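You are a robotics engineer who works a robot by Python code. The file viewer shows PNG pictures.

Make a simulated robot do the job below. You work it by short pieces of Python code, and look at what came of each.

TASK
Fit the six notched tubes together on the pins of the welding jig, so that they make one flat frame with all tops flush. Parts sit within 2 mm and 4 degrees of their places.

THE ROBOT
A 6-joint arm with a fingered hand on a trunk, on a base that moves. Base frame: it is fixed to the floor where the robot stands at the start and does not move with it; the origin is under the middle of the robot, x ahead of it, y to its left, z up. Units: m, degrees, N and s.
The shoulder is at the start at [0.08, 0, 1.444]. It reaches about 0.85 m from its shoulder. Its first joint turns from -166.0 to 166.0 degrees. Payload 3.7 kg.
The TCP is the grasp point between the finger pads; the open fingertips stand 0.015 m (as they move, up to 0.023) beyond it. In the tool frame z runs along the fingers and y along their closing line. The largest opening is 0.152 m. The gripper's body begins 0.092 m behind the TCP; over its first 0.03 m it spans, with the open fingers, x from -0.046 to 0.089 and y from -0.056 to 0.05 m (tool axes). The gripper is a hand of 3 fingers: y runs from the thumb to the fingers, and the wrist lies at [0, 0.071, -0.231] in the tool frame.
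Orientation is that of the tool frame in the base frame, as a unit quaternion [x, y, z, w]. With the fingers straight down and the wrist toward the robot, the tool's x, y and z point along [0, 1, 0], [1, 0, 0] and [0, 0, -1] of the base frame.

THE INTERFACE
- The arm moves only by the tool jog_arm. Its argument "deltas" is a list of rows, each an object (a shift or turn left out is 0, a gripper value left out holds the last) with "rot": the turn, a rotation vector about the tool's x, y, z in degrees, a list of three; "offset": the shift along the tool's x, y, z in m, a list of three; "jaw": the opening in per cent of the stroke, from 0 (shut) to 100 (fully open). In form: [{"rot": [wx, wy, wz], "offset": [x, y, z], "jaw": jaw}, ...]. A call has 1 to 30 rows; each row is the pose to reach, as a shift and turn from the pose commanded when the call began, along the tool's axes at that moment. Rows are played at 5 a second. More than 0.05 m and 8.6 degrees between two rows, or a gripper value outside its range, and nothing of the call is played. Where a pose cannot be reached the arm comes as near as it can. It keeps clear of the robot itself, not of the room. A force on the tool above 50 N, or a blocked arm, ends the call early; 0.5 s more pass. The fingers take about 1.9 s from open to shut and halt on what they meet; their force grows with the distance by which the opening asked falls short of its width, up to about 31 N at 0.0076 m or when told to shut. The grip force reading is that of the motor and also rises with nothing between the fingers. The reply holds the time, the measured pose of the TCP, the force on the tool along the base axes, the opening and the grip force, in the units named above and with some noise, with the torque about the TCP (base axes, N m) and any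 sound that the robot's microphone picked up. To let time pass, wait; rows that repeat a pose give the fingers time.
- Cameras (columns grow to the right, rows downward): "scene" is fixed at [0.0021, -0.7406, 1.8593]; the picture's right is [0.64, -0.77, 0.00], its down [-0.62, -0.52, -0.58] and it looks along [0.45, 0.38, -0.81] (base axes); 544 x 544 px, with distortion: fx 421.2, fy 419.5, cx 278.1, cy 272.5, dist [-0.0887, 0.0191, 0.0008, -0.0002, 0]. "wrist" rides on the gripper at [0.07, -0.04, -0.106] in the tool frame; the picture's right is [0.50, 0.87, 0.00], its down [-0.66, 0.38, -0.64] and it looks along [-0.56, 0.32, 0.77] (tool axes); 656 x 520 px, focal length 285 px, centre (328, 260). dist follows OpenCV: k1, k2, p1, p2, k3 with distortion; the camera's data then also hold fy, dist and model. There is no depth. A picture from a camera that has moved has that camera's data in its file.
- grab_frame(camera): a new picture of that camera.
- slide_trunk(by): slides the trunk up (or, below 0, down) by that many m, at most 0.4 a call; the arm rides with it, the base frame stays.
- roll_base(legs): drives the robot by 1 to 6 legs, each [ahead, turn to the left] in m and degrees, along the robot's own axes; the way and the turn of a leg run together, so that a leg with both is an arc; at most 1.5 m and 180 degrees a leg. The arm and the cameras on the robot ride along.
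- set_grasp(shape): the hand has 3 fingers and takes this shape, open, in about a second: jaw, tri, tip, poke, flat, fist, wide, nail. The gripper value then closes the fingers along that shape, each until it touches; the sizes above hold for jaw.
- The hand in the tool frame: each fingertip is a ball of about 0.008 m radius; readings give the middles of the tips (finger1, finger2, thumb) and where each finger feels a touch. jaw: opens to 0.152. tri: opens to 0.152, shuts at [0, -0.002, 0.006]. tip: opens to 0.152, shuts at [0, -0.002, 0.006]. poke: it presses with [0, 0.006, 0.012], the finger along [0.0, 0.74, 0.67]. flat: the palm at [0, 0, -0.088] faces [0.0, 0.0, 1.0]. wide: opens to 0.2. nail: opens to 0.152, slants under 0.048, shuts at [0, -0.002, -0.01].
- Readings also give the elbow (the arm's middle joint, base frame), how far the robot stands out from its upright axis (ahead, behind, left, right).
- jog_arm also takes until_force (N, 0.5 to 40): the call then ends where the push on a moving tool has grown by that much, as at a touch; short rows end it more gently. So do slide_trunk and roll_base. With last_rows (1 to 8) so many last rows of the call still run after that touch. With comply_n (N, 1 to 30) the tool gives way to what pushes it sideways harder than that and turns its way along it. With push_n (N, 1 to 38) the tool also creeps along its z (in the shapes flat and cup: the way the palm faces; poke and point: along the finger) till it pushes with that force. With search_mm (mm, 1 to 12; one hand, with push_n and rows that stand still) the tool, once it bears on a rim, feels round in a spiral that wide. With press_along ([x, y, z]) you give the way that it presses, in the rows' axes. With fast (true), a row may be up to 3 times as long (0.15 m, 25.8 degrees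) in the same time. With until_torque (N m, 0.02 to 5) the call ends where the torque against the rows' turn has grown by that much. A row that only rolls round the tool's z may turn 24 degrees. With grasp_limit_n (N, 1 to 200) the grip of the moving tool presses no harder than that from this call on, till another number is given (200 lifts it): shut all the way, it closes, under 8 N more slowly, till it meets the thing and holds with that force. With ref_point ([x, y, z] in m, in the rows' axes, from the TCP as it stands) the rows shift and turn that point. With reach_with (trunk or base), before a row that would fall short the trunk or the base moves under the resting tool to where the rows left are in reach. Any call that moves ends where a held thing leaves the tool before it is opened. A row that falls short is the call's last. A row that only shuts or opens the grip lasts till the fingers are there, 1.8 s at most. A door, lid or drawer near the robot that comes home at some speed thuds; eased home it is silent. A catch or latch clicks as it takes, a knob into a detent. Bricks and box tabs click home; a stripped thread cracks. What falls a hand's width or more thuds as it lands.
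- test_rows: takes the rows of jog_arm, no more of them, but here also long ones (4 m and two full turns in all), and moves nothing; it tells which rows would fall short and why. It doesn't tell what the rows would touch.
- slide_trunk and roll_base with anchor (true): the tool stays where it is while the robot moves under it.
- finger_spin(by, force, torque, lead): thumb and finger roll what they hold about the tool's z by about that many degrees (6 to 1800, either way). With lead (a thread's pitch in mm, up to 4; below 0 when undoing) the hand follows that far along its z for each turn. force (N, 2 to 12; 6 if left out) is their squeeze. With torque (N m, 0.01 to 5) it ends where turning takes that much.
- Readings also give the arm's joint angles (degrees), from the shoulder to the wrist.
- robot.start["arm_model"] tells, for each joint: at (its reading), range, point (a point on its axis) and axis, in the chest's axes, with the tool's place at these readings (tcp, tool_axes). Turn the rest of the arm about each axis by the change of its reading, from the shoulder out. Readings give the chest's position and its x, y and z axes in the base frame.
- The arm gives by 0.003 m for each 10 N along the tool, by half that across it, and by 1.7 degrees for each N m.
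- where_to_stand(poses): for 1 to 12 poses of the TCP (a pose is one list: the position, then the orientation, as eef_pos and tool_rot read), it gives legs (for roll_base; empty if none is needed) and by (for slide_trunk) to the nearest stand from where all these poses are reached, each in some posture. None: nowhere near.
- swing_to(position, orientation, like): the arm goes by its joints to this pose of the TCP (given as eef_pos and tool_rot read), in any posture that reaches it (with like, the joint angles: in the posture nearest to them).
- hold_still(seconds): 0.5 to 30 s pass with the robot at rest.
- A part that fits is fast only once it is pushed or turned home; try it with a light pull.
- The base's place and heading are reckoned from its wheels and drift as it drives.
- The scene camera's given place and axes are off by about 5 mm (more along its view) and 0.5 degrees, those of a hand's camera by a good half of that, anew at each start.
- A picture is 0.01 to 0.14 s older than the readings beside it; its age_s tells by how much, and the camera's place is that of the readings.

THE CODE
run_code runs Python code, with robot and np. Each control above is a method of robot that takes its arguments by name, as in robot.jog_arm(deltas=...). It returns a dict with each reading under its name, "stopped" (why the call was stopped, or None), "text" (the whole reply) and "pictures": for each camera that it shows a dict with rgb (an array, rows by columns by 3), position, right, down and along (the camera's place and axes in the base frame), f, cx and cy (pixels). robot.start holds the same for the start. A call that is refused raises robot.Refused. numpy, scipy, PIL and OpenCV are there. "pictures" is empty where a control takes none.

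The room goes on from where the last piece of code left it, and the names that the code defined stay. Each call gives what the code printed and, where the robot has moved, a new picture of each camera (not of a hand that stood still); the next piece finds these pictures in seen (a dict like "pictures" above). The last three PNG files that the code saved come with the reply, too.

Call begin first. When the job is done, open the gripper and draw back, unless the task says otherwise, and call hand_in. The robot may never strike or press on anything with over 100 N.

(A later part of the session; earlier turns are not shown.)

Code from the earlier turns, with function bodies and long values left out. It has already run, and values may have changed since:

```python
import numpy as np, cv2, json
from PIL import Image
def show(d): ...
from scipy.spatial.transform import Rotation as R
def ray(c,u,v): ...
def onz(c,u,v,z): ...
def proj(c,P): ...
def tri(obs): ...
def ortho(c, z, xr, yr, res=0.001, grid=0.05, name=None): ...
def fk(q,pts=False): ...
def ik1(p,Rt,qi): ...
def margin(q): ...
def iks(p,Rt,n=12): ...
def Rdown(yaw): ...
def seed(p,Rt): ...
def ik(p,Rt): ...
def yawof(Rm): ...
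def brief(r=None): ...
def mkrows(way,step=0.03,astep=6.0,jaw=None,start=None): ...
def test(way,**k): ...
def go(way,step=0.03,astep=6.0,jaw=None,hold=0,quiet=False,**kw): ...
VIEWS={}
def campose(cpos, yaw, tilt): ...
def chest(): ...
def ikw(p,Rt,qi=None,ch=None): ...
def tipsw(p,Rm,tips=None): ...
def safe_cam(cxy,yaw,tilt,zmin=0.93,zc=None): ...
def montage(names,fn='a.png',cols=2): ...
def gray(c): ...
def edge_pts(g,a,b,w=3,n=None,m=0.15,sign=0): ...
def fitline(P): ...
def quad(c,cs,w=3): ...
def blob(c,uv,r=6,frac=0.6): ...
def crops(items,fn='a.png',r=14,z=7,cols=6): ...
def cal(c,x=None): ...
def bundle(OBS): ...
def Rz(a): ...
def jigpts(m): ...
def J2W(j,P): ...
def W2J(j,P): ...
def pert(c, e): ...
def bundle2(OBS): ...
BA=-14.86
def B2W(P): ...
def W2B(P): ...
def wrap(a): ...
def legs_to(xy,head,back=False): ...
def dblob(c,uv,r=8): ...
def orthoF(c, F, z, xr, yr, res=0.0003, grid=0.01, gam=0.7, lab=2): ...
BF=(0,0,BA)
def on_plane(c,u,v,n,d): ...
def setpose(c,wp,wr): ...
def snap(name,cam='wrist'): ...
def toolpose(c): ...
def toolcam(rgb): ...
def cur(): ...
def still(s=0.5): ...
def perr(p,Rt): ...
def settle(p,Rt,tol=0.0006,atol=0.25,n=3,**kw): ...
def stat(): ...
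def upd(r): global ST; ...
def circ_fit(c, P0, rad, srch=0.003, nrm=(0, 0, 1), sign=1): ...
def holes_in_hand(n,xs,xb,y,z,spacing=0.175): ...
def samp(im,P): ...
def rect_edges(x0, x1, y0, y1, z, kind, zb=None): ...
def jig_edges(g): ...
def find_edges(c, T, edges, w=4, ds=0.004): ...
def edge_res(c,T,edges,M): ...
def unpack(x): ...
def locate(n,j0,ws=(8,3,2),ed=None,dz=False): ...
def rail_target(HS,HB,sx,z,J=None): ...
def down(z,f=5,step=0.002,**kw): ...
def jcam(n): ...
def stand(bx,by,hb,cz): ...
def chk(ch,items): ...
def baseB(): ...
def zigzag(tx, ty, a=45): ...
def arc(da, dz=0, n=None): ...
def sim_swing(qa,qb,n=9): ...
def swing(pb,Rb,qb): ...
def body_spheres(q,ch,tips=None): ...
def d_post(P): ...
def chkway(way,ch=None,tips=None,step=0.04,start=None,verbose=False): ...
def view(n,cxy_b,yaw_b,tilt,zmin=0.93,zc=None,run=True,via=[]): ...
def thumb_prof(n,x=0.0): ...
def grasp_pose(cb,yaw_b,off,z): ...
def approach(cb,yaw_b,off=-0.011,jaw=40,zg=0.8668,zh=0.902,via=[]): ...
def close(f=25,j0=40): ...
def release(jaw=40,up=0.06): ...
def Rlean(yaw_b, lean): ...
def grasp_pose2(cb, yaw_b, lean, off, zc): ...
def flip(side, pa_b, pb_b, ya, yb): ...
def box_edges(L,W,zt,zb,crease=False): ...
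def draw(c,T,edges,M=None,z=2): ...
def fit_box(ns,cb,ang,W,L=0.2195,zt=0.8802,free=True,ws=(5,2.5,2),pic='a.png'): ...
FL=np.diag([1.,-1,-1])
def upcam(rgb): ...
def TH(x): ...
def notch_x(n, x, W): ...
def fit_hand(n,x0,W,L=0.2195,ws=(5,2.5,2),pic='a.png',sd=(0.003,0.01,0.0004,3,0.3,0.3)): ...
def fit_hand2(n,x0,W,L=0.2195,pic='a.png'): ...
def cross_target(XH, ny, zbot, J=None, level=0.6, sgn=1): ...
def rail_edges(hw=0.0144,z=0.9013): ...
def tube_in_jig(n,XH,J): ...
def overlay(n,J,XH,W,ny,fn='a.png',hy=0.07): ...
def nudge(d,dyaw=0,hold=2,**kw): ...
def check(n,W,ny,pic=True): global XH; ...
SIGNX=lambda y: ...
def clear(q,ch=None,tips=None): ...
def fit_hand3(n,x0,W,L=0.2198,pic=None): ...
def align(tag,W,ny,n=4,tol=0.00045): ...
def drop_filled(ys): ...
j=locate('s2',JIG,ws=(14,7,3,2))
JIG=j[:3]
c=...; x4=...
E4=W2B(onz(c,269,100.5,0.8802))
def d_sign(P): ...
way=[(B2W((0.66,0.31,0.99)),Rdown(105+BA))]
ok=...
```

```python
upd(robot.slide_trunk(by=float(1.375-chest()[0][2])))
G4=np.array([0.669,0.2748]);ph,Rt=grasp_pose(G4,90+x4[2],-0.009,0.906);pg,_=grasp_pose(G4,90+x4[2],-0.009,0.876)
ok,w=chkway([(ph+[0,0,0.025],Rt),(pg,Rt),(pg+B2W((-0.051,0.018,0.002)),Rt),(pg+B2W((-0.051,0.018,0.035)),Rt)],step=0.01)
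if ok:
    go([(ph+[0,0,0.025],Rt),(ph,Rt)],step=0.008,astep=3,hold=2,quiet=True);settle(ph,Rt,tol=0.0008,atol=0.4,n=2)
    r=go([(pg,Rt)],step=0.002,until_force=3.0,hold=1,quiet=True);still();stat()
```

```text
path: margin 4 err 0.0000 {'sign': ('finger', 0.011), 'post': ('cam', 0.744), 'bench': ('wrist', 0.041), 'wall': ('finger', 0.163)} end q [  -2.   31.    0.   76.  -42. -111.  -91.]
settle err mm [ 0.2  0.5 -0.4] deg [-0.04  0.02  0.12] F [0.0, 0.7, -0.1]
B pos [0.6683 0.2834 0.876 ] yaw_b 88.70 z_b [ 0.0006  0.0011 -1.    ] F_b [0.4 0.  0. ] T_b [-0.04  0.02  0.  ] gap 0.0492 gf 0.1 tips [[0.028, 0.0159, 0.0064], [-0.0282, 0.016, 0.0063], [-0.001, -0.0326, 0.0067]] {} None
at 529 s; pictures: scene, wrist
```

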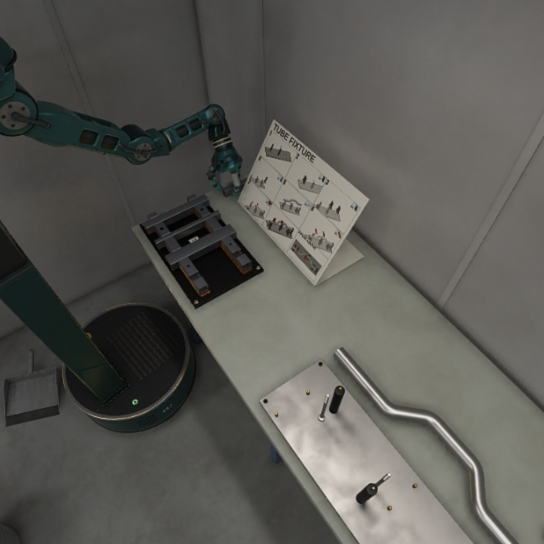

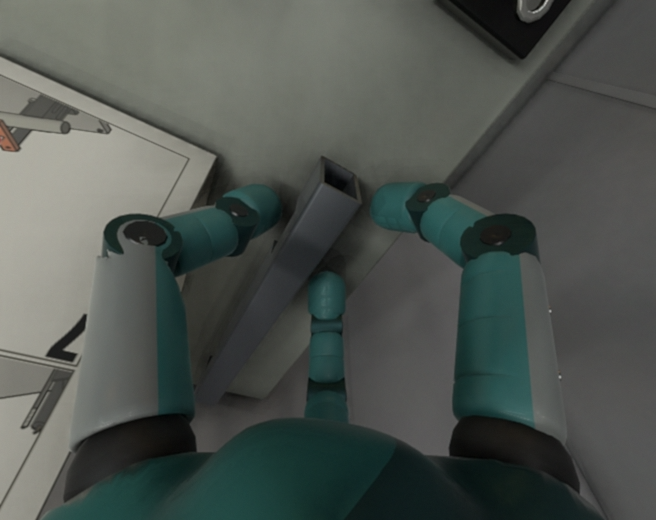

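```python
close(22,32);still();snap('n1');p,Rm=cur()
r=go([(p+B2W((-0.02,0.008,0.0012)),Rm),(p+B2W((-0.050,0.019,0.0012)),Rm)],step=0.003,until_force=9.0,hold=1,quiet=True);still();stat();snap('n2')
montage(['n1','n2'])
```

```text
B pos [0.6682 0.2834 0.8757] yaw_b 88.69 z_b [-0.0002  0.001  -1.    ] F_b [-0.2 -0.1 -0. ] T_b [-0.03  0.07 -0.01] gap 0.0344 gf 21.7 tips [[0.0125, 0.0071, 0.0006], [-0.0116, 0.0059, 0.0011], [0.0002, -0.0242, 0.0054]] {'touch': [[0.0126, 0.0016, 0.0067], [-0.0105, 0.0003, 0.0039], [0.0, -0.0191, 0.0041]]} None
B pos [0.6195 0.3024 0.8768] yaw_b 88.65 z_b [-0.0019  0.0011 -1.    ] F_b [-0.1 -0.  -0.2] T_b [ 0.02  0.06 -0.01] gap 0.0356 gf 22.3 tips [[0.0125, 0.0071, 0.0006], [-0.0113, 0.0065, 0.0002], [-0.0002, -0.0236, 0.0035]] {'touch': [[0.0116, 0.0008, 0.0046], [-0.0119, 0.0013, 0.0032], [-0.0003, -0.0191, 0.0037]]} None
at 537 s; pictures: scene, wrist, a.png
```

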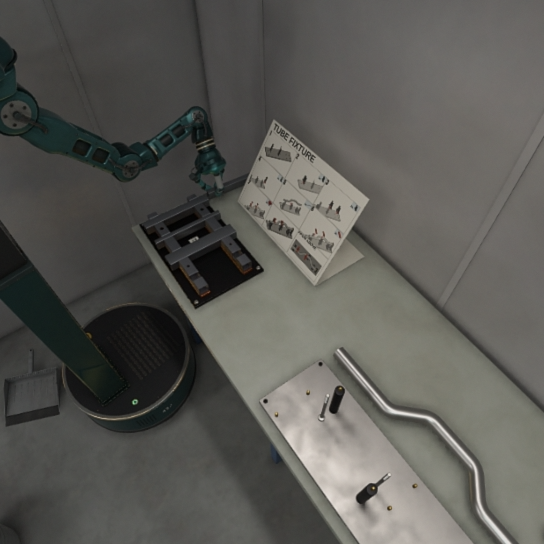

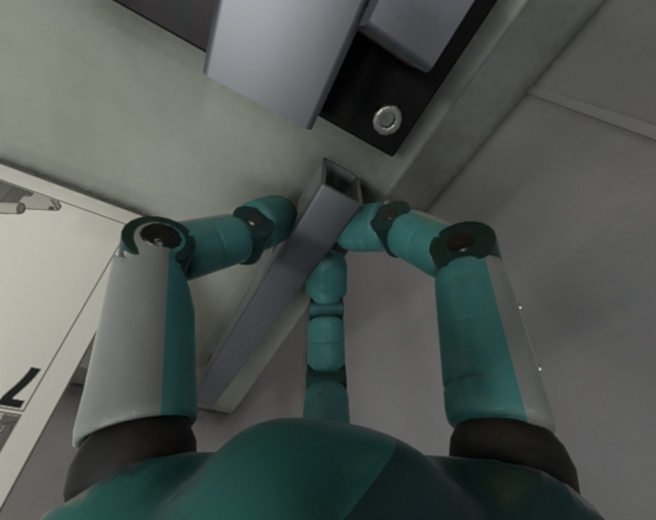

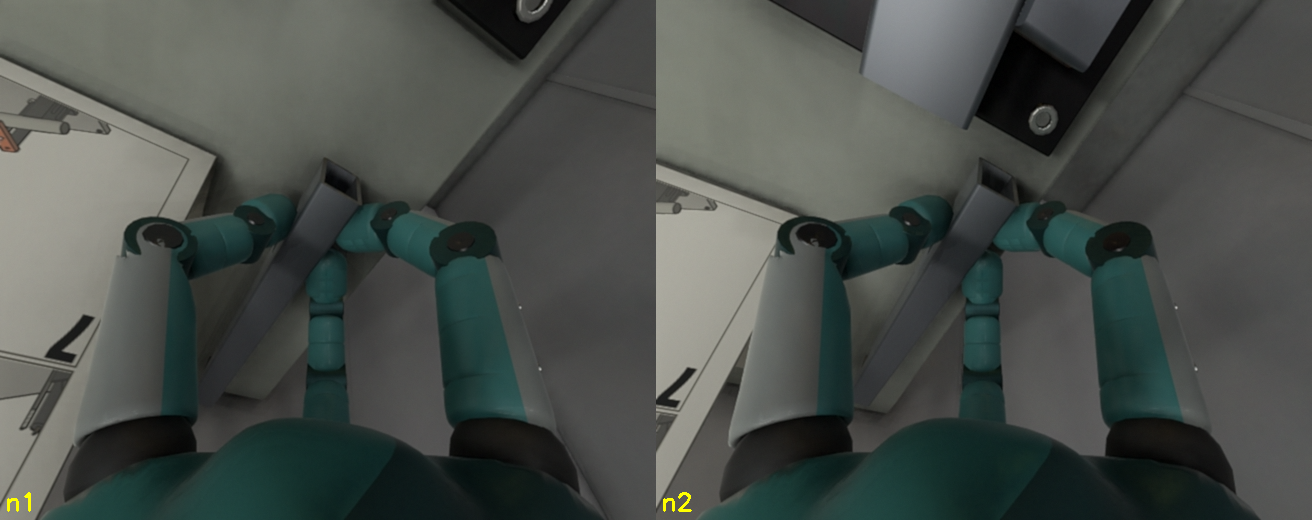

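```python
p,Rm=cur();r=go([(p+B2W((-0.004,0.005,-0.0005)),Rm)],step=0.002,until_force=9.0,hold=1,quiet=True)
upd(robot.jog_arm(deltas=[{'jaw':30}]*3));still();stat();snap('n3')
p,Rm=cur();go([(p+B2W((0.005,0,0.035)),Rm)],step=0.006,hold=2,quiet=True);still();snap('n4')
def box_edges(L,W,zt,zb,endtop=False):
    l,w=L/2,W/2;E=[]
    E+=[(np.array([s*l,-w,zt]),np.array([s*l,w,zt]),np.array([s*1.,0,0]),'any',zb) for s in (1,-1)]
    for s in (1,-1):
        for a,b in ((-l,-0.087),(-0.053,0.053),(0.087,l)): E.append((np.array([a,s*w,zt]),np.array([b,s*w,zt]),np.array([0,s*1.,0]),'any',zb))
        for a,b in ((-0.087,-0.053),(0.053,0.087)): E.append((np.array([a,s*w,zt]),np.array([b,s*w,zt]),np.array([0,s*1.,0]),'any',None))
    return E
x4=fit_box(['n4'],(0.697,0.2965),-1.3,0.019,ws=(5,2.5,2),free=False)
Image.fromarray(np.vstack([orthoF(cal(VIEWS[n]),BF,0.8802,(0.56,0.82),(0.27,0.33),res=0.0002) for n in ('n3','n4')])).save('b.png')
```

```text
B pos [0.6162 0.308  0.8768] yaw_b 88.65 z_b [ 0.0007  0.0018 -1.    ] F_b [0.  0.1 0.1] T_b [-0.01 -0.   -0.03] gap 0.0455 gf 0.0 tips [[0.0273, 0.0155, 0.0064], [-0.0271, 0.016, 0.0064], [0.0004, -0.03, 0.0056]] {} None
['n4'] centre [0.697  0.2973] ang -1.68 L 0.2195 W 0.0157 med 0.17 [76]
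at 543 s; pictures: scene, wrist, a.png, b.png
```

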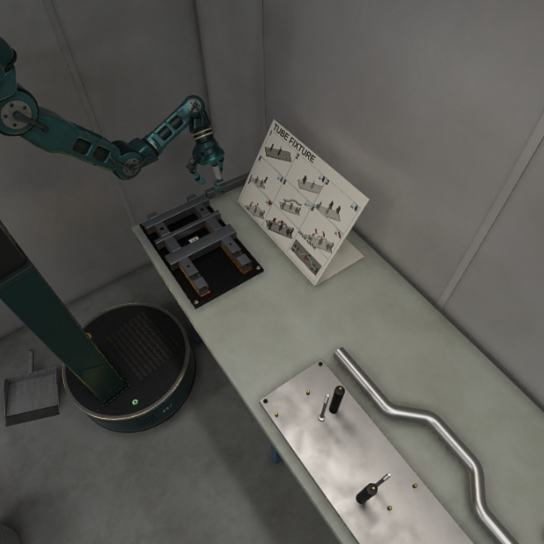

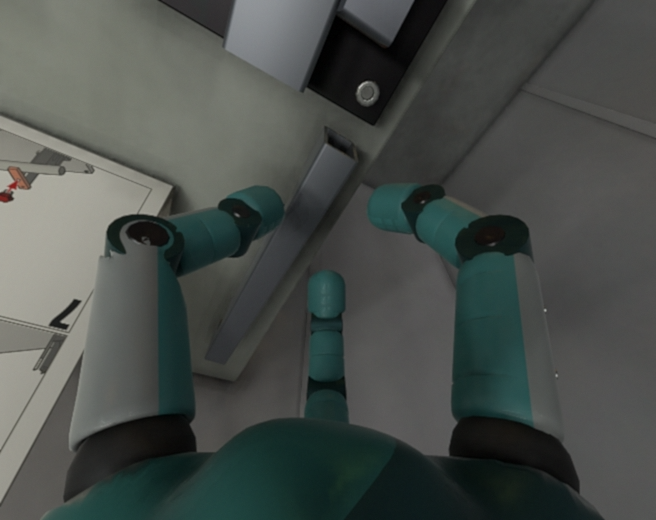

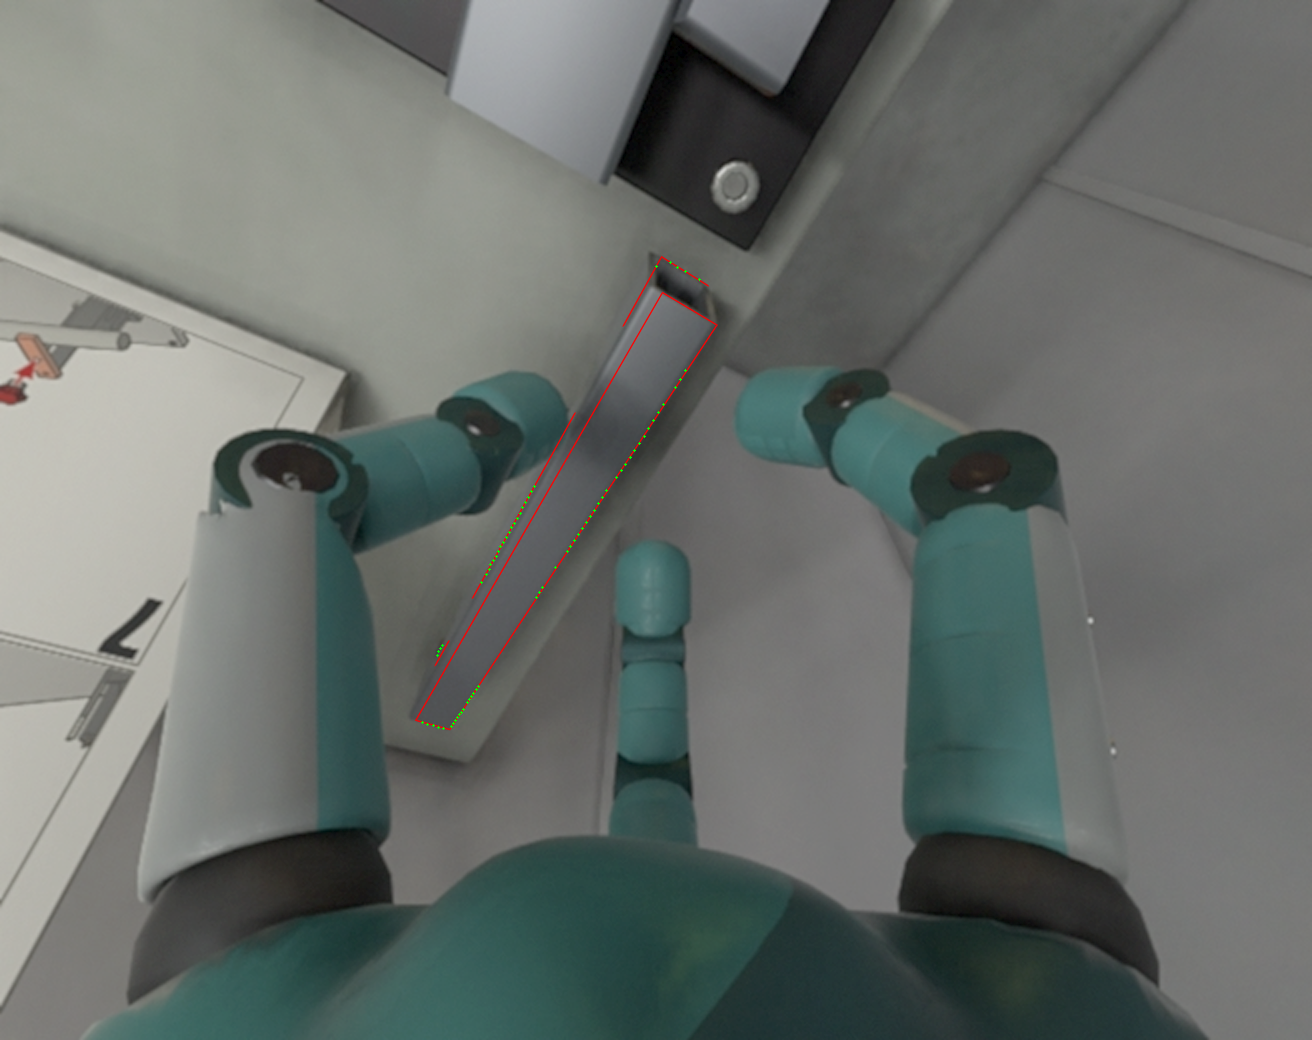

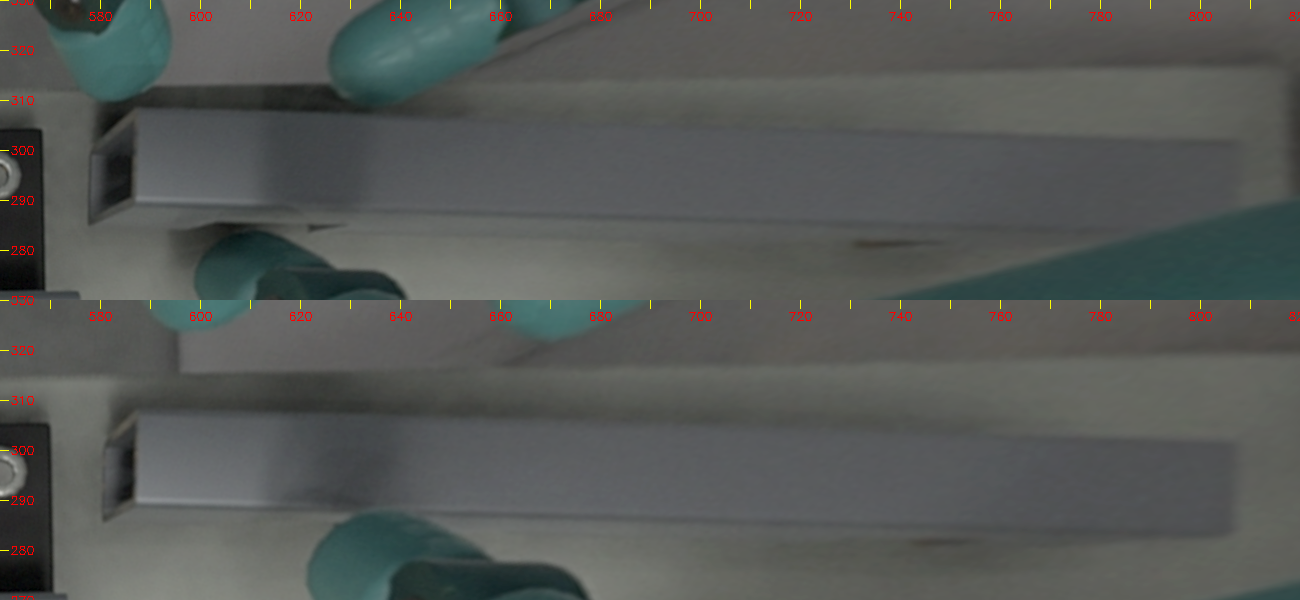

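```python
C4=np.array([0.697,0.2955]);ph,Rt=grasp_pose(C4,88.4,-0.009,0.908);pg,_=grasp_pose(C4,88.4,-0.009,0.874)
cp,cR=chest()
for cz in (1.36,1.34,1.32,1.30):
    for pp in (pg,ph):
        ch=(np.r_[cp[:2],cz],cR);q,e=ikw(pp,Rt,ch=ch);print(cz,np.round(q),'%.4f'%e,clear(q,ch))
way=[(B2W((0.68,0.315,0.96)),Rdown(97+BA))];ok,w=chkway(way)
if ok:
    go(way,step=0.012,quiet=True);upd(robot.slide_trunk(by=float(1.335-chest()[0][2])));stat()
    ok,w=chkway([(ph,Rt),(pg,Rt)],step=0.01)
    if ok and w['sign'][1]>0.005:
        go([(ph,Rt)],step=0.006,astep=3,hold=2,quiet=True);settle(ph,Rt,tol=0.0008,atol=0.4,n=2)
        r=go([(pg,Rt)],step=0.002,until_force=3.0,hold=1,quiet=True);still();stat();snap('g18')
```

```text
1.36 [ -0.  51.   0.  31. -39. -92. -76.] 0.0000 {'sign': ('finger', 0.012), 'post': ('cam', 0.769), 'bench': ('wrist', 0.039), 'wall': ('finger', 0.135)}
1.36 [  -0.   49.    0.   44.  -40. -100.  -82.] 0.0000 {'sign': ('finger', 0.021), 'post': ('cam', 0.769), 'bench': ('wrist', 0.073), 'wall': ('finger', 0.135)}
1.34 [ -0.  50.   0.  39. -39. -97. -80.] 0.0000 {'sign': ('finger', 0.012), 'post': ('cam', 0.769), 'bench': ('wrist', 0.039), 'wall': ('finger', 0.135)}
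1.34 [  -0.   49.    0.   49.  -40. -103.  -85.] 0.0000 {'sign': ('finger', 0.021), 'post': ('cam', 0.769), 'bench': ('wrist', 0.073), 'wall': ('finger', 0.135)}
1.32 [  -0.   49.    0.   45.  -40. -101.  -83.] 0.0000 {'sign': ('finger', 0.012), 'post': ('cam', 0.769), 'bench': ('wrist', 0.039), 'wall': ('finger', 0.135)}
1.32 [  -0.   49.    0.   53.  -41. -106.  -88.] 0.0000 {'sign': ('finger', 0.021), 'post': ('cam', 0.769), 'bench': ('wrist', 0.073), 'wall': ('finger', 0.135)}
1.3 [  -0.   49.    0.   50.  -40. -104.  -86.] 0.0000 {'sign': ('finger', 0.012), 'post': ('cam', 0.769), 'bench': ('wrist', 0.039), 'wall': ('finger', 0.135)}
1.3 [  -0.   49.    0.   56.  -42. -109.  -91.] 0.0000 {'sign': ('finger', 0.021), 'post': ('cam', 0.769), 'bench': ('wrist', 0.073), 'wall': ('finger', 0.135)}
path: margin 6 err 0.0000 {'sign': ('finger', 0.056), 'post': ('cam', 0.764), 'bench': ('wrist', 0.101), 'wall': ('finger', 0.157)} end q [  -2.   43.    0.   64.  -42. -106.  -97.]
B pos [0.6794 0.3154 0.9209] yaw_b 97.02 z_b [ 0.0036 -0.0057 -1.    ] F_b [ 0.1 -0.2  0.3] T_b [-0.02  0.01 -0.02] gap 0.0465 gf 0.0 tips [[0.0267, 0.0157, 0.0059], [-0.0271, 0.016, 0.0064], [0.0006, -0.031, 0.0061]] {} None
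path: margin 9 err 0.0000 {'sign': ('finger', 0.012), 'post': ('cam', 0.768), 'bench': ('wrist', 0.039), 'wall': ('finger', 0.135)} end q [ -0.  49.   0.  41. -39. -98. -81.]
settle err mm [-0.9  0.6 -0.1] deg [-0.36 -0.17 -0.12] F [-0.5, -0.1, 0.3]
B pos [0.6963 0.3039 0.8722] yaw_b 88.00 z_b [ 0.0036 -0.0012 -1.    ] F_b [ 0.  -0.1  0.1] T_b [ 0.03 -0.03 -0.03] gap 0.0465 gf 0.1 tips [[0.0267, 0.0157, 0.0059], [-0.0271, 0.016, 0.0064], [0.0006, -0.031, 0.0061]] {} None
at 551 s; pictures: scene, wrist
```

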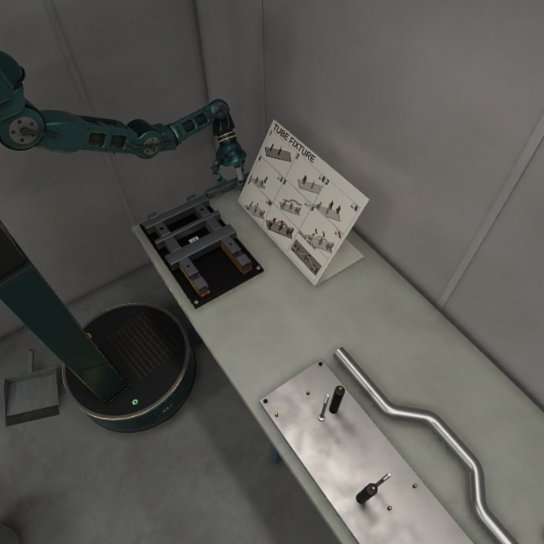

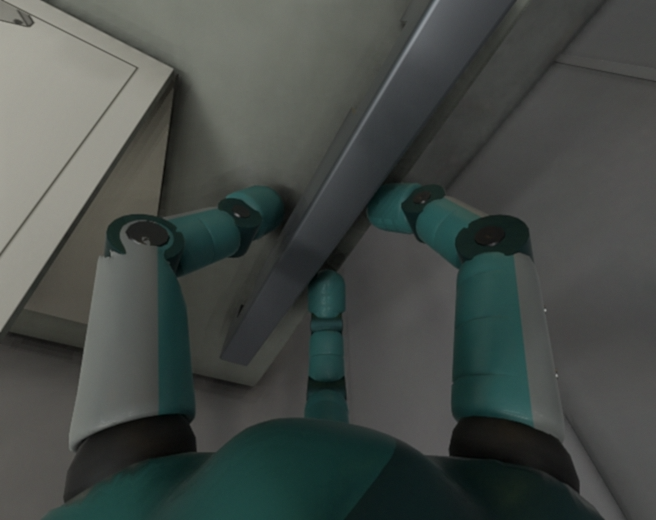

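```python
close(20,30);still();snap('g19');p,Rm=cur()
r=go([(p+[0,0,0.022],Rm)],step=0.004,hold=2,quiet=True);still();stat();snap('g20');W4=0.019
for n in ('g18','g19'):
    p,Rm=toolpose(VIEWS[n]);P=FL@Rm.T@(B2W((*C4,0.8802))-p);E=R.from_matrix(FL@Rm.T@Rz(178.4+BA)).as_euler('ZYX',degrees=True);print(n,'bench fit in hand',np.round(P*1000,1),E)
    X0=np.r_[P,E];XH=fit_hand3(n,X0+[0,0.0015*(n=='g19'),0,0,0,0],W4);print(notch_x(n,XH,W4))
XH=fit_hand3('g20',XH,W4,pic='a.png');print(notch_x('g20',XH,W4))
```

```text
B pos [0.6963 0.3046 0.8738] yaw_b 88.09 z_b [ 0.0045 -0.0007 -1.    ] F_b [-0.1  0.3  0.3] T_b [-0.06 -0.06  0.02] gap 0.0311 gf 20.1 tips [[0.0086, 0.005, 0.0013], [-0.0089, 0.0052, 0.0002], [-0.0003, -0.0258, 0.0053]] {'touch': [[0.0093, -0.0017, 0.0052], [-0.0098, -0.0007, 0.0048], [0.0001, -0.02, 0.0051]]} None
B pos [0.6978 0.3039 0.8951] yaw_b 88.01 z_b [ 0.0033  0.0006 -1.    ] F_b [ 0.5  0.3 -2.4] T_b [ 0.08 -0.01  0.  ] gap 0.0322 gf 19.7 tips [[0.0099, 0.0066, 0.0022], [-0.0108, 0.0064, 0.0007], [0.0003, -0.0246, 0.0048]] {'touch': [[0.0087, -0.0002, 0.0045], [-0.0103, 0.0001, 0.0054], [-0.0002, -0.02, 0.0047]]} None
g18 bench fit in hand [-1.   8.4  7.9] [ 0.4047 -0.2103 -0.0612]
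g18 xyz mm [-1.   9.2  8. ] yaw,pitch,roll [ 0.39 -0.61 -0.14] med 0.08 118
[(np.float64(0.0546), np.float64(2.4)), (np.float64(0.0851), np.float64(3.8))]
g19 bench fit in hand [-1.   9.   6.5] [ 0.3042 -0.2631 -0.0351]
g19 xyz mm [-1.  11.5  6.5] yaw,pitch,roll [ 0.58  0.05 -1.83] med 0.11 87
[(np.float64(0.0551), np.float64(3.5)), (np.float64(0.0896), np.float64(13.6))]
g20 xyz mm [-1.  11.1  6.5] yaw,pitch,roll [ 0.48  0.48 -1.84] med 0.12 99
[(np.float64(0.0552), np.float64(6.5)), (np.float64(0.0851), np.float64(5.2))]
at 557 s; pictures: scene, wrist, a.png
```

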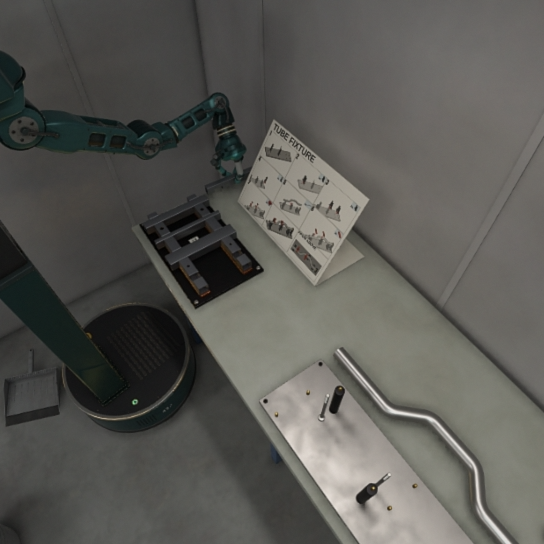

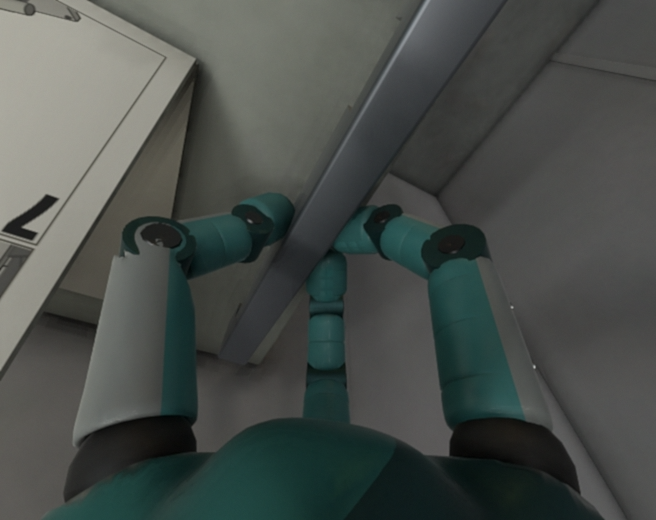

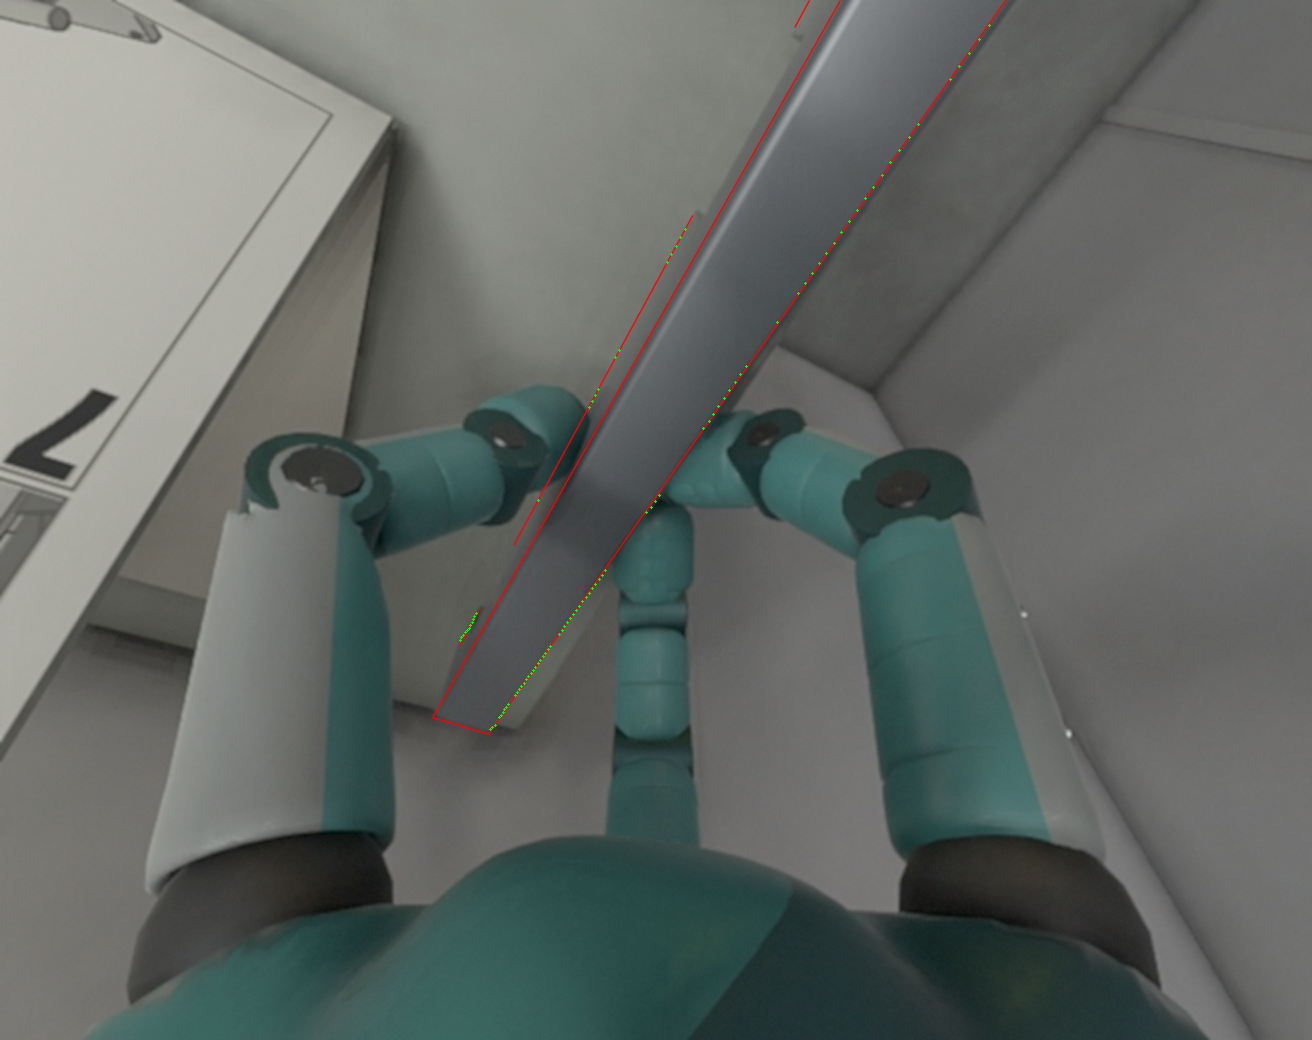

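```python
p,Rm=cur();go([(p+B2W((0,0.008,0.005)),Rm)],step=0.004,quiet=True)
upd(robot.slide_trunk(by=0.065));stat()
way=[(B2W((0.61,0.32,0.955)),Rdown(100+BA))];ok,w=chkway(way)
if ok:
    go(way,step=0.012,astep=3,quiet=True);upd(robot.slide_trunk(by=float(1.46-chest()[0][2]),anchor=True));stat()
    way=[(B2W((0.52,0.29,0.955)),Rdown(105+BA)),(B2W((0.48,0.10,0.955)),Rdown(95+BA)),(B2W((0.47,-0.12,0.945)),Rdown(91+BA))];ok,w=chkway(way)
    if ok:
        go(way,step=0.012,astep=3,hold=2,quiet=True);still();stat();snap('o1');XH[1]=0.0103;XH[5]=-0.5
        XH=fit_hand2('o1',XH,W4);j=locate('o1',JIG,ws=(6,3,2))
```

```text
B pos [0.6977 0.313  0.9644] yaw_b 88.08 z_b [ 0.0044 -0.0008 -1.    ] F_b [-0.4  0.7 -1.9] T_b [ 0.02 -0.   -0.01] gap 0.0321 gf 19.7 tips [[0.0099, 0.0066, 0.0022], [-0.0108, 0.0064, 0.0007], [0.0003, -0.0246, 0.0048]] {'touch': [[0.0087, -0.0002, 0.0043], [-0.0099, -0.0005, 0.0039], [0.0007, -0.0199, 0.0055]]} None
path: margin 5 err 0.0000 {'sign': ('finger', 0.07), 'post': ('cam', 0.761), 'bench': ('wrist', 0.12), 'wall': ('finger', 0.17)} end q [  -4.   28.    0.   85.  -43. -110. -102.]
B pos [0.6093 0.3183 0.9551] yaw_b 100.08 z_b [-0.0077 -0.0045 -1.    ] F_b [-0.3  0.6 -2.9] T_b [ 0.03  0.03 -0.02] gap 0.0322 gf 20.0 tips [[0.0099, 0.0066, 0.0022], [-0.0108, 0.0064, 0.0007], [0.0003, -0.0246, 0.0048]] {'touch': [[0.0098, 0.0004, 0.0051], [-0.01, -0.0001, 0.0041], [0.0002, -0.0203, 0.0052]]} None
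path: margin 10 err 0.0000 {'sign': ('finger', 0.124), 'post': ('finger', 0.326), 'bench': ('wrist', 0.11), 'wall': ('wrist', 0.262)} end q [  57.   26.    0.   73.  -27.  -70. -135.]
B pos [ 0.4724 -0.1185  0.945 ] yaw_b 91.22 z_b [-0.0042 -0.0037 -1.    ] F_b [-0.2  0.1 -2.6] T_b [-0.    0.01  0.  ] gap 0.0322 gf 19.9 tips [[0.0099, 0.0066, 0.0022], [-0.0108, 0.0064, 0.0007], [0.0003, -0.0246, 0.0048]] {'touch': [[0.0104, -0.0006, 0.0049], [-0.0091, -0.0006, 0.004], [0.0002, -0.0196, 0.0051]]} None
o1 xyz mm [-1.3 10.5  6.6] yaw,pitch,roll [ 0.41 -0.53 -0.55] med 0.07 121 notch [[0.055, 13.2], [0.0849, 18.6]]
o1 n 40 med 0.04 centre_b [0.461  0.1195] ang 1.07 dz -0.0001 sd [0.27 0.68 0.12 0.39]
at 574 s; pictures: scene, wrist, a.png
```

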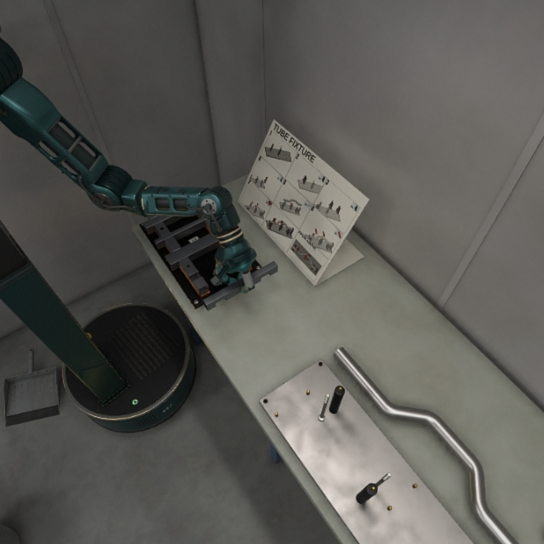

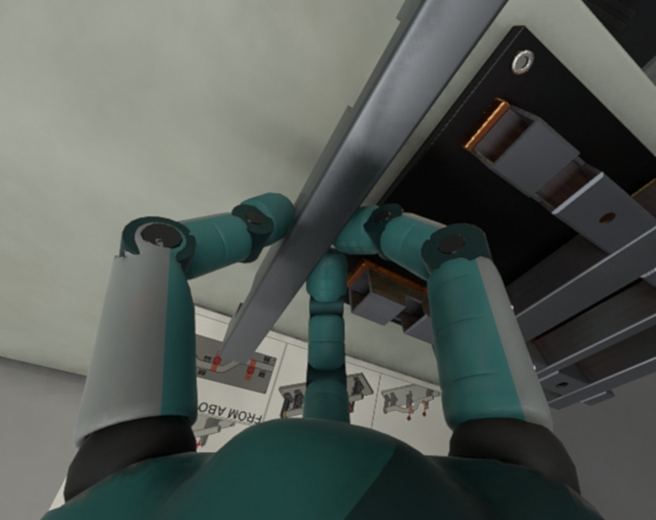

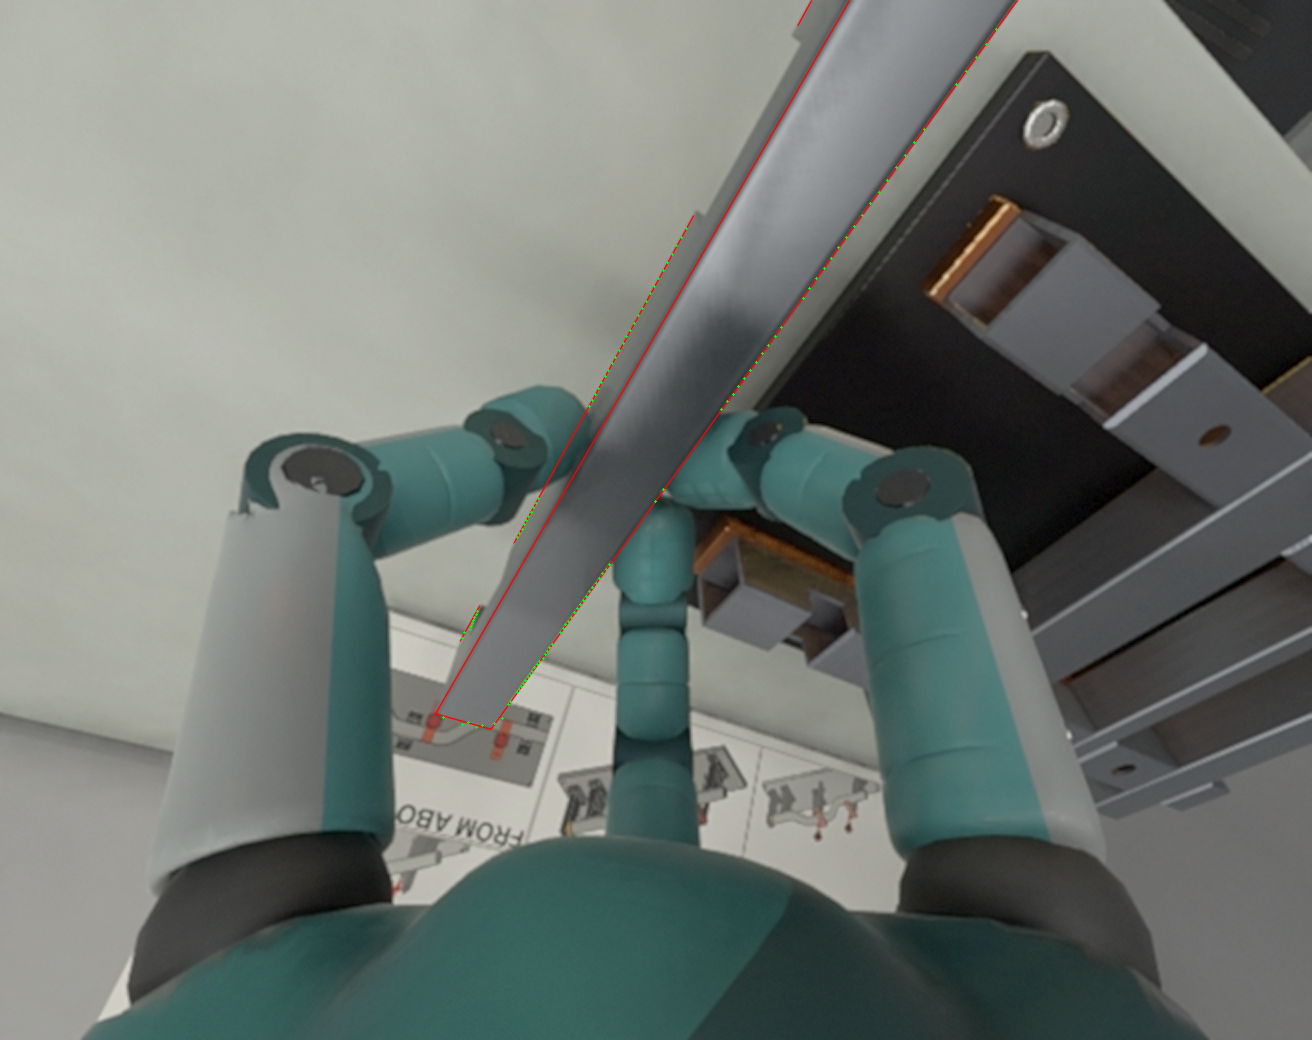

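```python
XH[0]=-0.0012;JIG=(JIG+j[:3])/2;RE=drop_filled([-0.030,0.055,0.135])
pt,Rt=cross_target(XH,-0.125,0.906,level=0.6,sgn=-1);way=[(pt+[0,0,0.015],Rt),(pt,Rt)];ok,w=chkway(way+[(pt-[0,0,0.035],Rt)])
if ok:
    go(way[:1],step=0.012,hold=1,quiet=True);go(way[1:],step=0.004,hold=2,quiet=True)
    ok=align('o2',W4,-0.1250);stat()
```

```text
path: margin 32 err 0.0000 {'sign': ('finger', 0.162), 'post': ('finger', 0.358), 'bench': ('wrist', 0.059), 'wall': ('finger', 0.368)} end q [  44.   10.    0.   87.  -33.  -74. -122.]
o20 xyz mm [-1.2 10.4  6.7] yaw,pitch,roll [ 0.4  -0.44 -0.39] med 0.13 125
o20 n 115 med 0.28 centre_b [0.4619 0.1193] ang 0.89 dz 0.0010 sd [0.1  0.13 0.07 0.2 ]
tube bottom at the joints mm [ -68.3 -123.2  905.2] [  71.7 -123.2  905.5]
tube bottom at the joints mm [ -68.5 -123.1  904.3] [  71.5 -122.6  904.6]
  error mm [-1.43 -2.16] yaw -0.20
o21 xyz mm [-1.2 10.4  6.7] yaw,pitch,roll [ 0.49 -0.32 -0.29] med 0.12 127
o21 n 120 med 0.28 centre_b [0.461  0.1189] ang 1.03 dz 0.0002 sd [0.1  0.12 0.07 0.18]
tube bottom at the joints mm [ -70.2 -125.4  904.3] [  69.8 -126.1  904.9]
tube bottom at the joints mm [ -69.8 -124.8  904.2] [  70.2 -125.4  904.7]
  error mm [-0.12  0.09] yaw 0.26
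o22 xyz mm [-1.2 10.5  6.7] yaw,pitch,roll [ 0.45 -0.71 -0.3 ] med 0.11 123
o22 n 119 med 0.29 centre_b [0.4614 0.1193] ang 0.87 dz 0.0006 sd [0.1  0.13 0.07 0.19]
tube bottom at the joints mm [ -70.2 -125.6  905.3] [  69.8 -125.6  904.8]
tube bottom at the joints mm [ -69.8 -125.6  904.6] [  70.2 -125.   904.1]
  error mm [-0.14  0.31] yaw -0.23
B pos [0.4623 0.0045 0.9277] yaw_b 90.64 z_b [ 0.0092 -0.0084 -0.9999] F_b [ 0.4 -0.1 -2.7] T_b [ 0.04 -0.01  0.01] gap 0.0321 gf 20.3 tips [[0.0099, 0.0066, 0.0022], [-0.0108, 0.0064, 0.0007], [0.0003, -0.0246, 0.0048]] {'touch': [[0.0107, -0.0002, 0.0045], [-0.0101, 0.0001, 0.0037], [0.0002, -0.0206, 0.0049]]} None
at 583 s; pictures: scene, wrist, a.png
```

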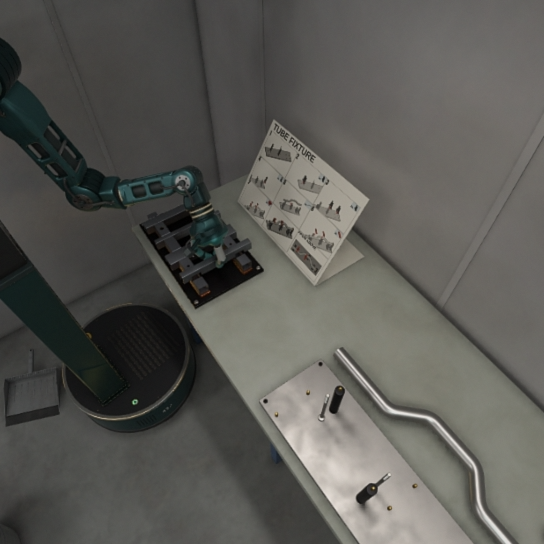

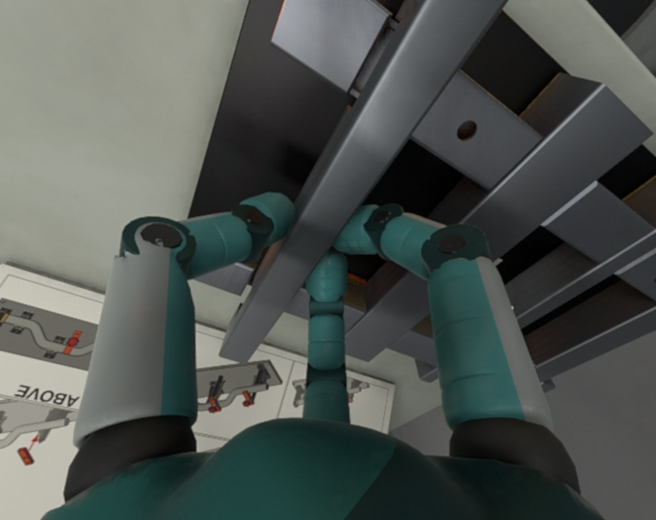

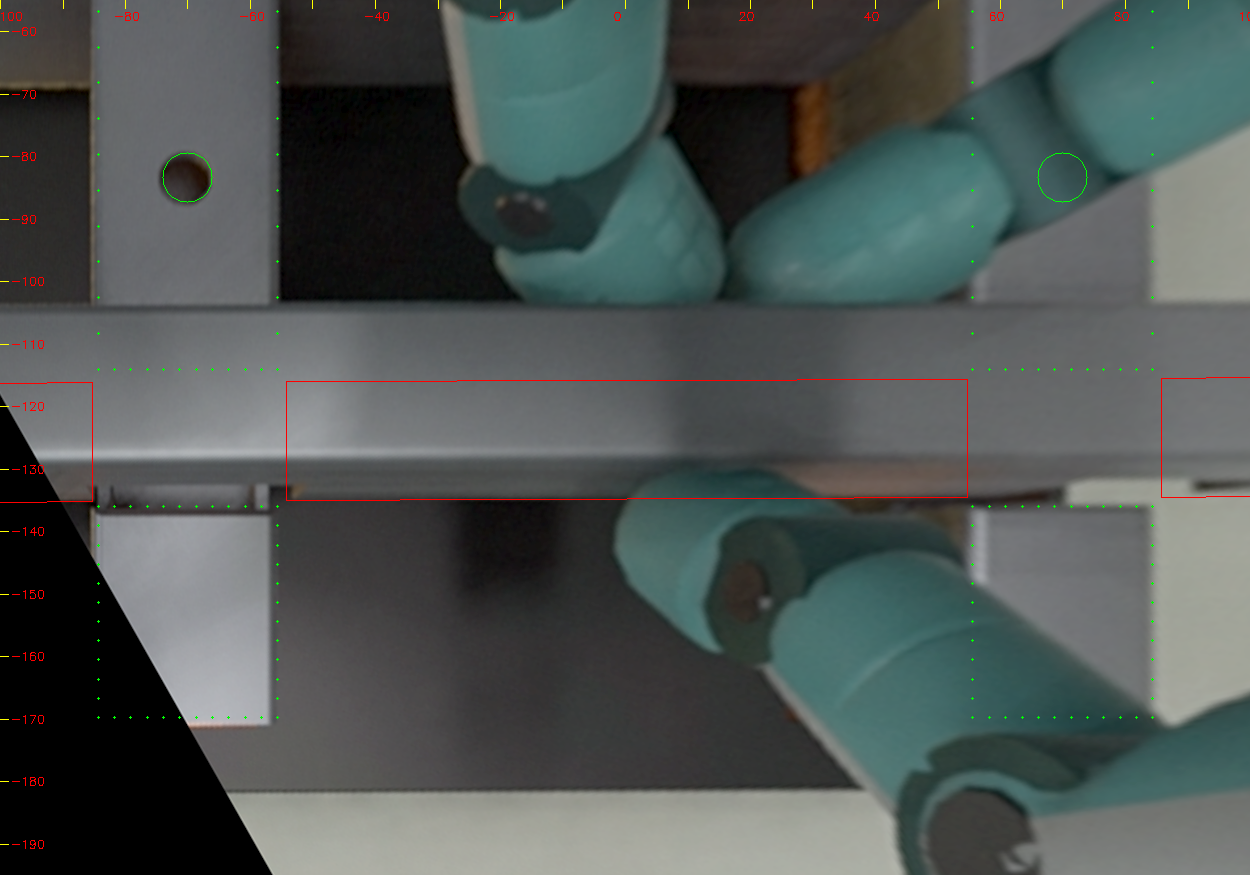

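```python
nudge((-0.0003,0,-0.001));r=down(0.915,3.5,0.001);a,b=check('o3',W4,-0.125);stat()
if not r['stopped']:
    m=(a+b)/2;nudge((np.clip(-0.0001-m[0],-0.001,0.001)*0.8,np.clip(-0.1252-m[1],-0.001,0.001)*0.8,0))
    r=down(0.903,4,0.001);a,b=check('o4',W4,-0.125);stat()
    if not r['stopped']: r=down(0.890,6,0.001);a,b=check('o5',W4,-0.125);stat()
```

```text
B pos [0.4611 0.0037 0.914 ] yaw_b 90.65 z_b [ 0.0087 -0.0092 -0.9999] F_b [ 0.3  0.3 -1.9] T_b [ 0.03 -0.    0.01] gap 0.0321 gf 20.2 tips [[0.0099, 0.0066, 0.0022], [-0.0108, 0.0064, 0.0007], [0.0003, -0.0246, 0.0048]] {'touch': [[0.0101, 0.0, 0.0057], [-0.0103, -0.0001, 0.0041], [0.0005, -0.0197, 0.0048]]} None
o3 xyz mm [-1.2 10.4  6.7] yaw,pitch,roll [ 0.47 -0.59 -0.27] med 0.13 122
o3 n 115 med 0.34 centre_b [0.4608 0.1186] ang 0.89 dz -0.0003 sd [0.12 0.13 0.08 0.17]
tube bottom at the joints mm [ -71.4 -126.5  891.6] [  68.6 -126.4  891.3]
tube bottom at the joints mm [ -70.4 -125.7  891.9] [  69.6 -125.1  891.6]
B pos [0.4611 0.0037 0.9141] yaw_b 90.65 z_b [ 0.0086 -0.0092 -0.9999] F_b [-0.2  0.1 -2.4] T_b [ 0.01 -0.01  0.02] gap 0.0319 gf 20.1 tips [[0.0099, 0.0066, 0.0022], [-0.0108, 0.0064, 0.0007], [0.0003, -0.0246, 0.0048]] {'touch': [[0.0101, -0.0004, 0.0046], [-0.0103, -0.0007, 0.0037], [0.0001, -0.0201, 0.0045]]} None
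B pos [0.4621 0.0042 0.9051] yaw_b 90.67 z_b [ 0.0077 -0.0109 -0.9999] F_b [ 1.5 -0.9  0.4] T_b [0.   0.03 0.  ] gap 0.0323 gf 19.7 tips [[0.0099, 0.0066, 0.0022], [-0.0095, 0.0057, 0.0019], [0.0003, -0.0246, 0.0048]] {'touch': [[0.0105, -0.0003, 0.0054], [-0.0094, 0.0004, 0.004], [0.0, -0.0197, 0.005]]} None
o4 xyz mm [-1.2 10.4  6.7] yaw,pitch,roll [ 0.47 -1.74 -0.91] med 0.17 124
o4 n 119 med 0.35 centre_b [0.462  0.1191] ang 0.78 dz 0.0004 sd [0.1  0.12 0.07 0.16]
tube bottom at the joints mm [ -70.7 -125.4  882.9] [  69.3 -125.3  879.7]
tube bottom at the joints mm [ -70.7 -125.2  882.5] [  69.3 -124.4  879.3]
B pos [0.4624 0.0045 0.904 ] yaw_b 90.64 z_b [ 0.0078 -0.0099 -0.9999] F_b [ 1.9 -1.5 -1. ] T_b [ 0.02 -0.04  0.01] gap 0.0323 gf 20.2 tips [[0.0099, 0.0066, 0.0022], [-0.0095, 0.0057, 0.0019], [0.0003, -0.0246, 0.0048]] {'touch': [[0.0092, -0.0004, 0.004], [-0.0102, -0.0003, 0.0041], [-0.0006, -0.0196, 0.0053]]} None
B pos [0.4617 0.0039 0.8955] yaw_b 90.63 z_b [ 0.0102 -0.01   -0.9999] F_b [ 0.  -0.5 -1.9] T_b [ 0.02 -0.05  0.02] gap 0.0325 gf 20.1 tips [[0.0099, 0.0066, 0.0022], [-0.0095, 0.0057, 0.0019], [0.0003, -0.0246, 0.0048]] {'touch': [[0.0099, 0.0003, 0.0054], [-0.0098, 0.0004, 0.0041], [0.0006, -0.0196, 0.0046]]} stopped in row 13: the force on the tool changed by as much as was asked; the commanded pose now lies on the row's line, as far along as the tool got
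o5 xyz mm [-1.2 10.4  6.7] yaw,pitch,roll [-0.35  0.93 -0.76] med 0.10 122
o5 n 106 med 0.36 centre_b [0.4614 0.1188] ang 0.87 dz 0.0009 sd [0.11 0.12 0.08 0.17]
tube bottom at the joints mm [ -69.9 -125.   870.9] [  70.1 -126.8  874.6]
tube bottom at the joints mm [ -69.5 -124.3  870.1] [  70.5 -125.7  873.8]
B pos [0.4618 0.0039 0.8955] yaw_b 90.63 z_b [ 0.0103 -0.0099 -0.9999] F_b [-0.8 -0.1 -1.6] T_b [ 0.02 -0.04 -0.01] gap 0.0325 gf 19.9 tips [[0.0099, 0.0066, 0.0022], [-0.0095, 0.0057, 0.0019], [0.0003, -0.0246, 0.0048]] {'touch': [[0.011, 0.0, 0.0048], [-0.0101, -0.0002, 0.0046], [0.0003, -0.0196, 0.0049]]} None
at 595 s; pictures: scene, wrist, a.png
```

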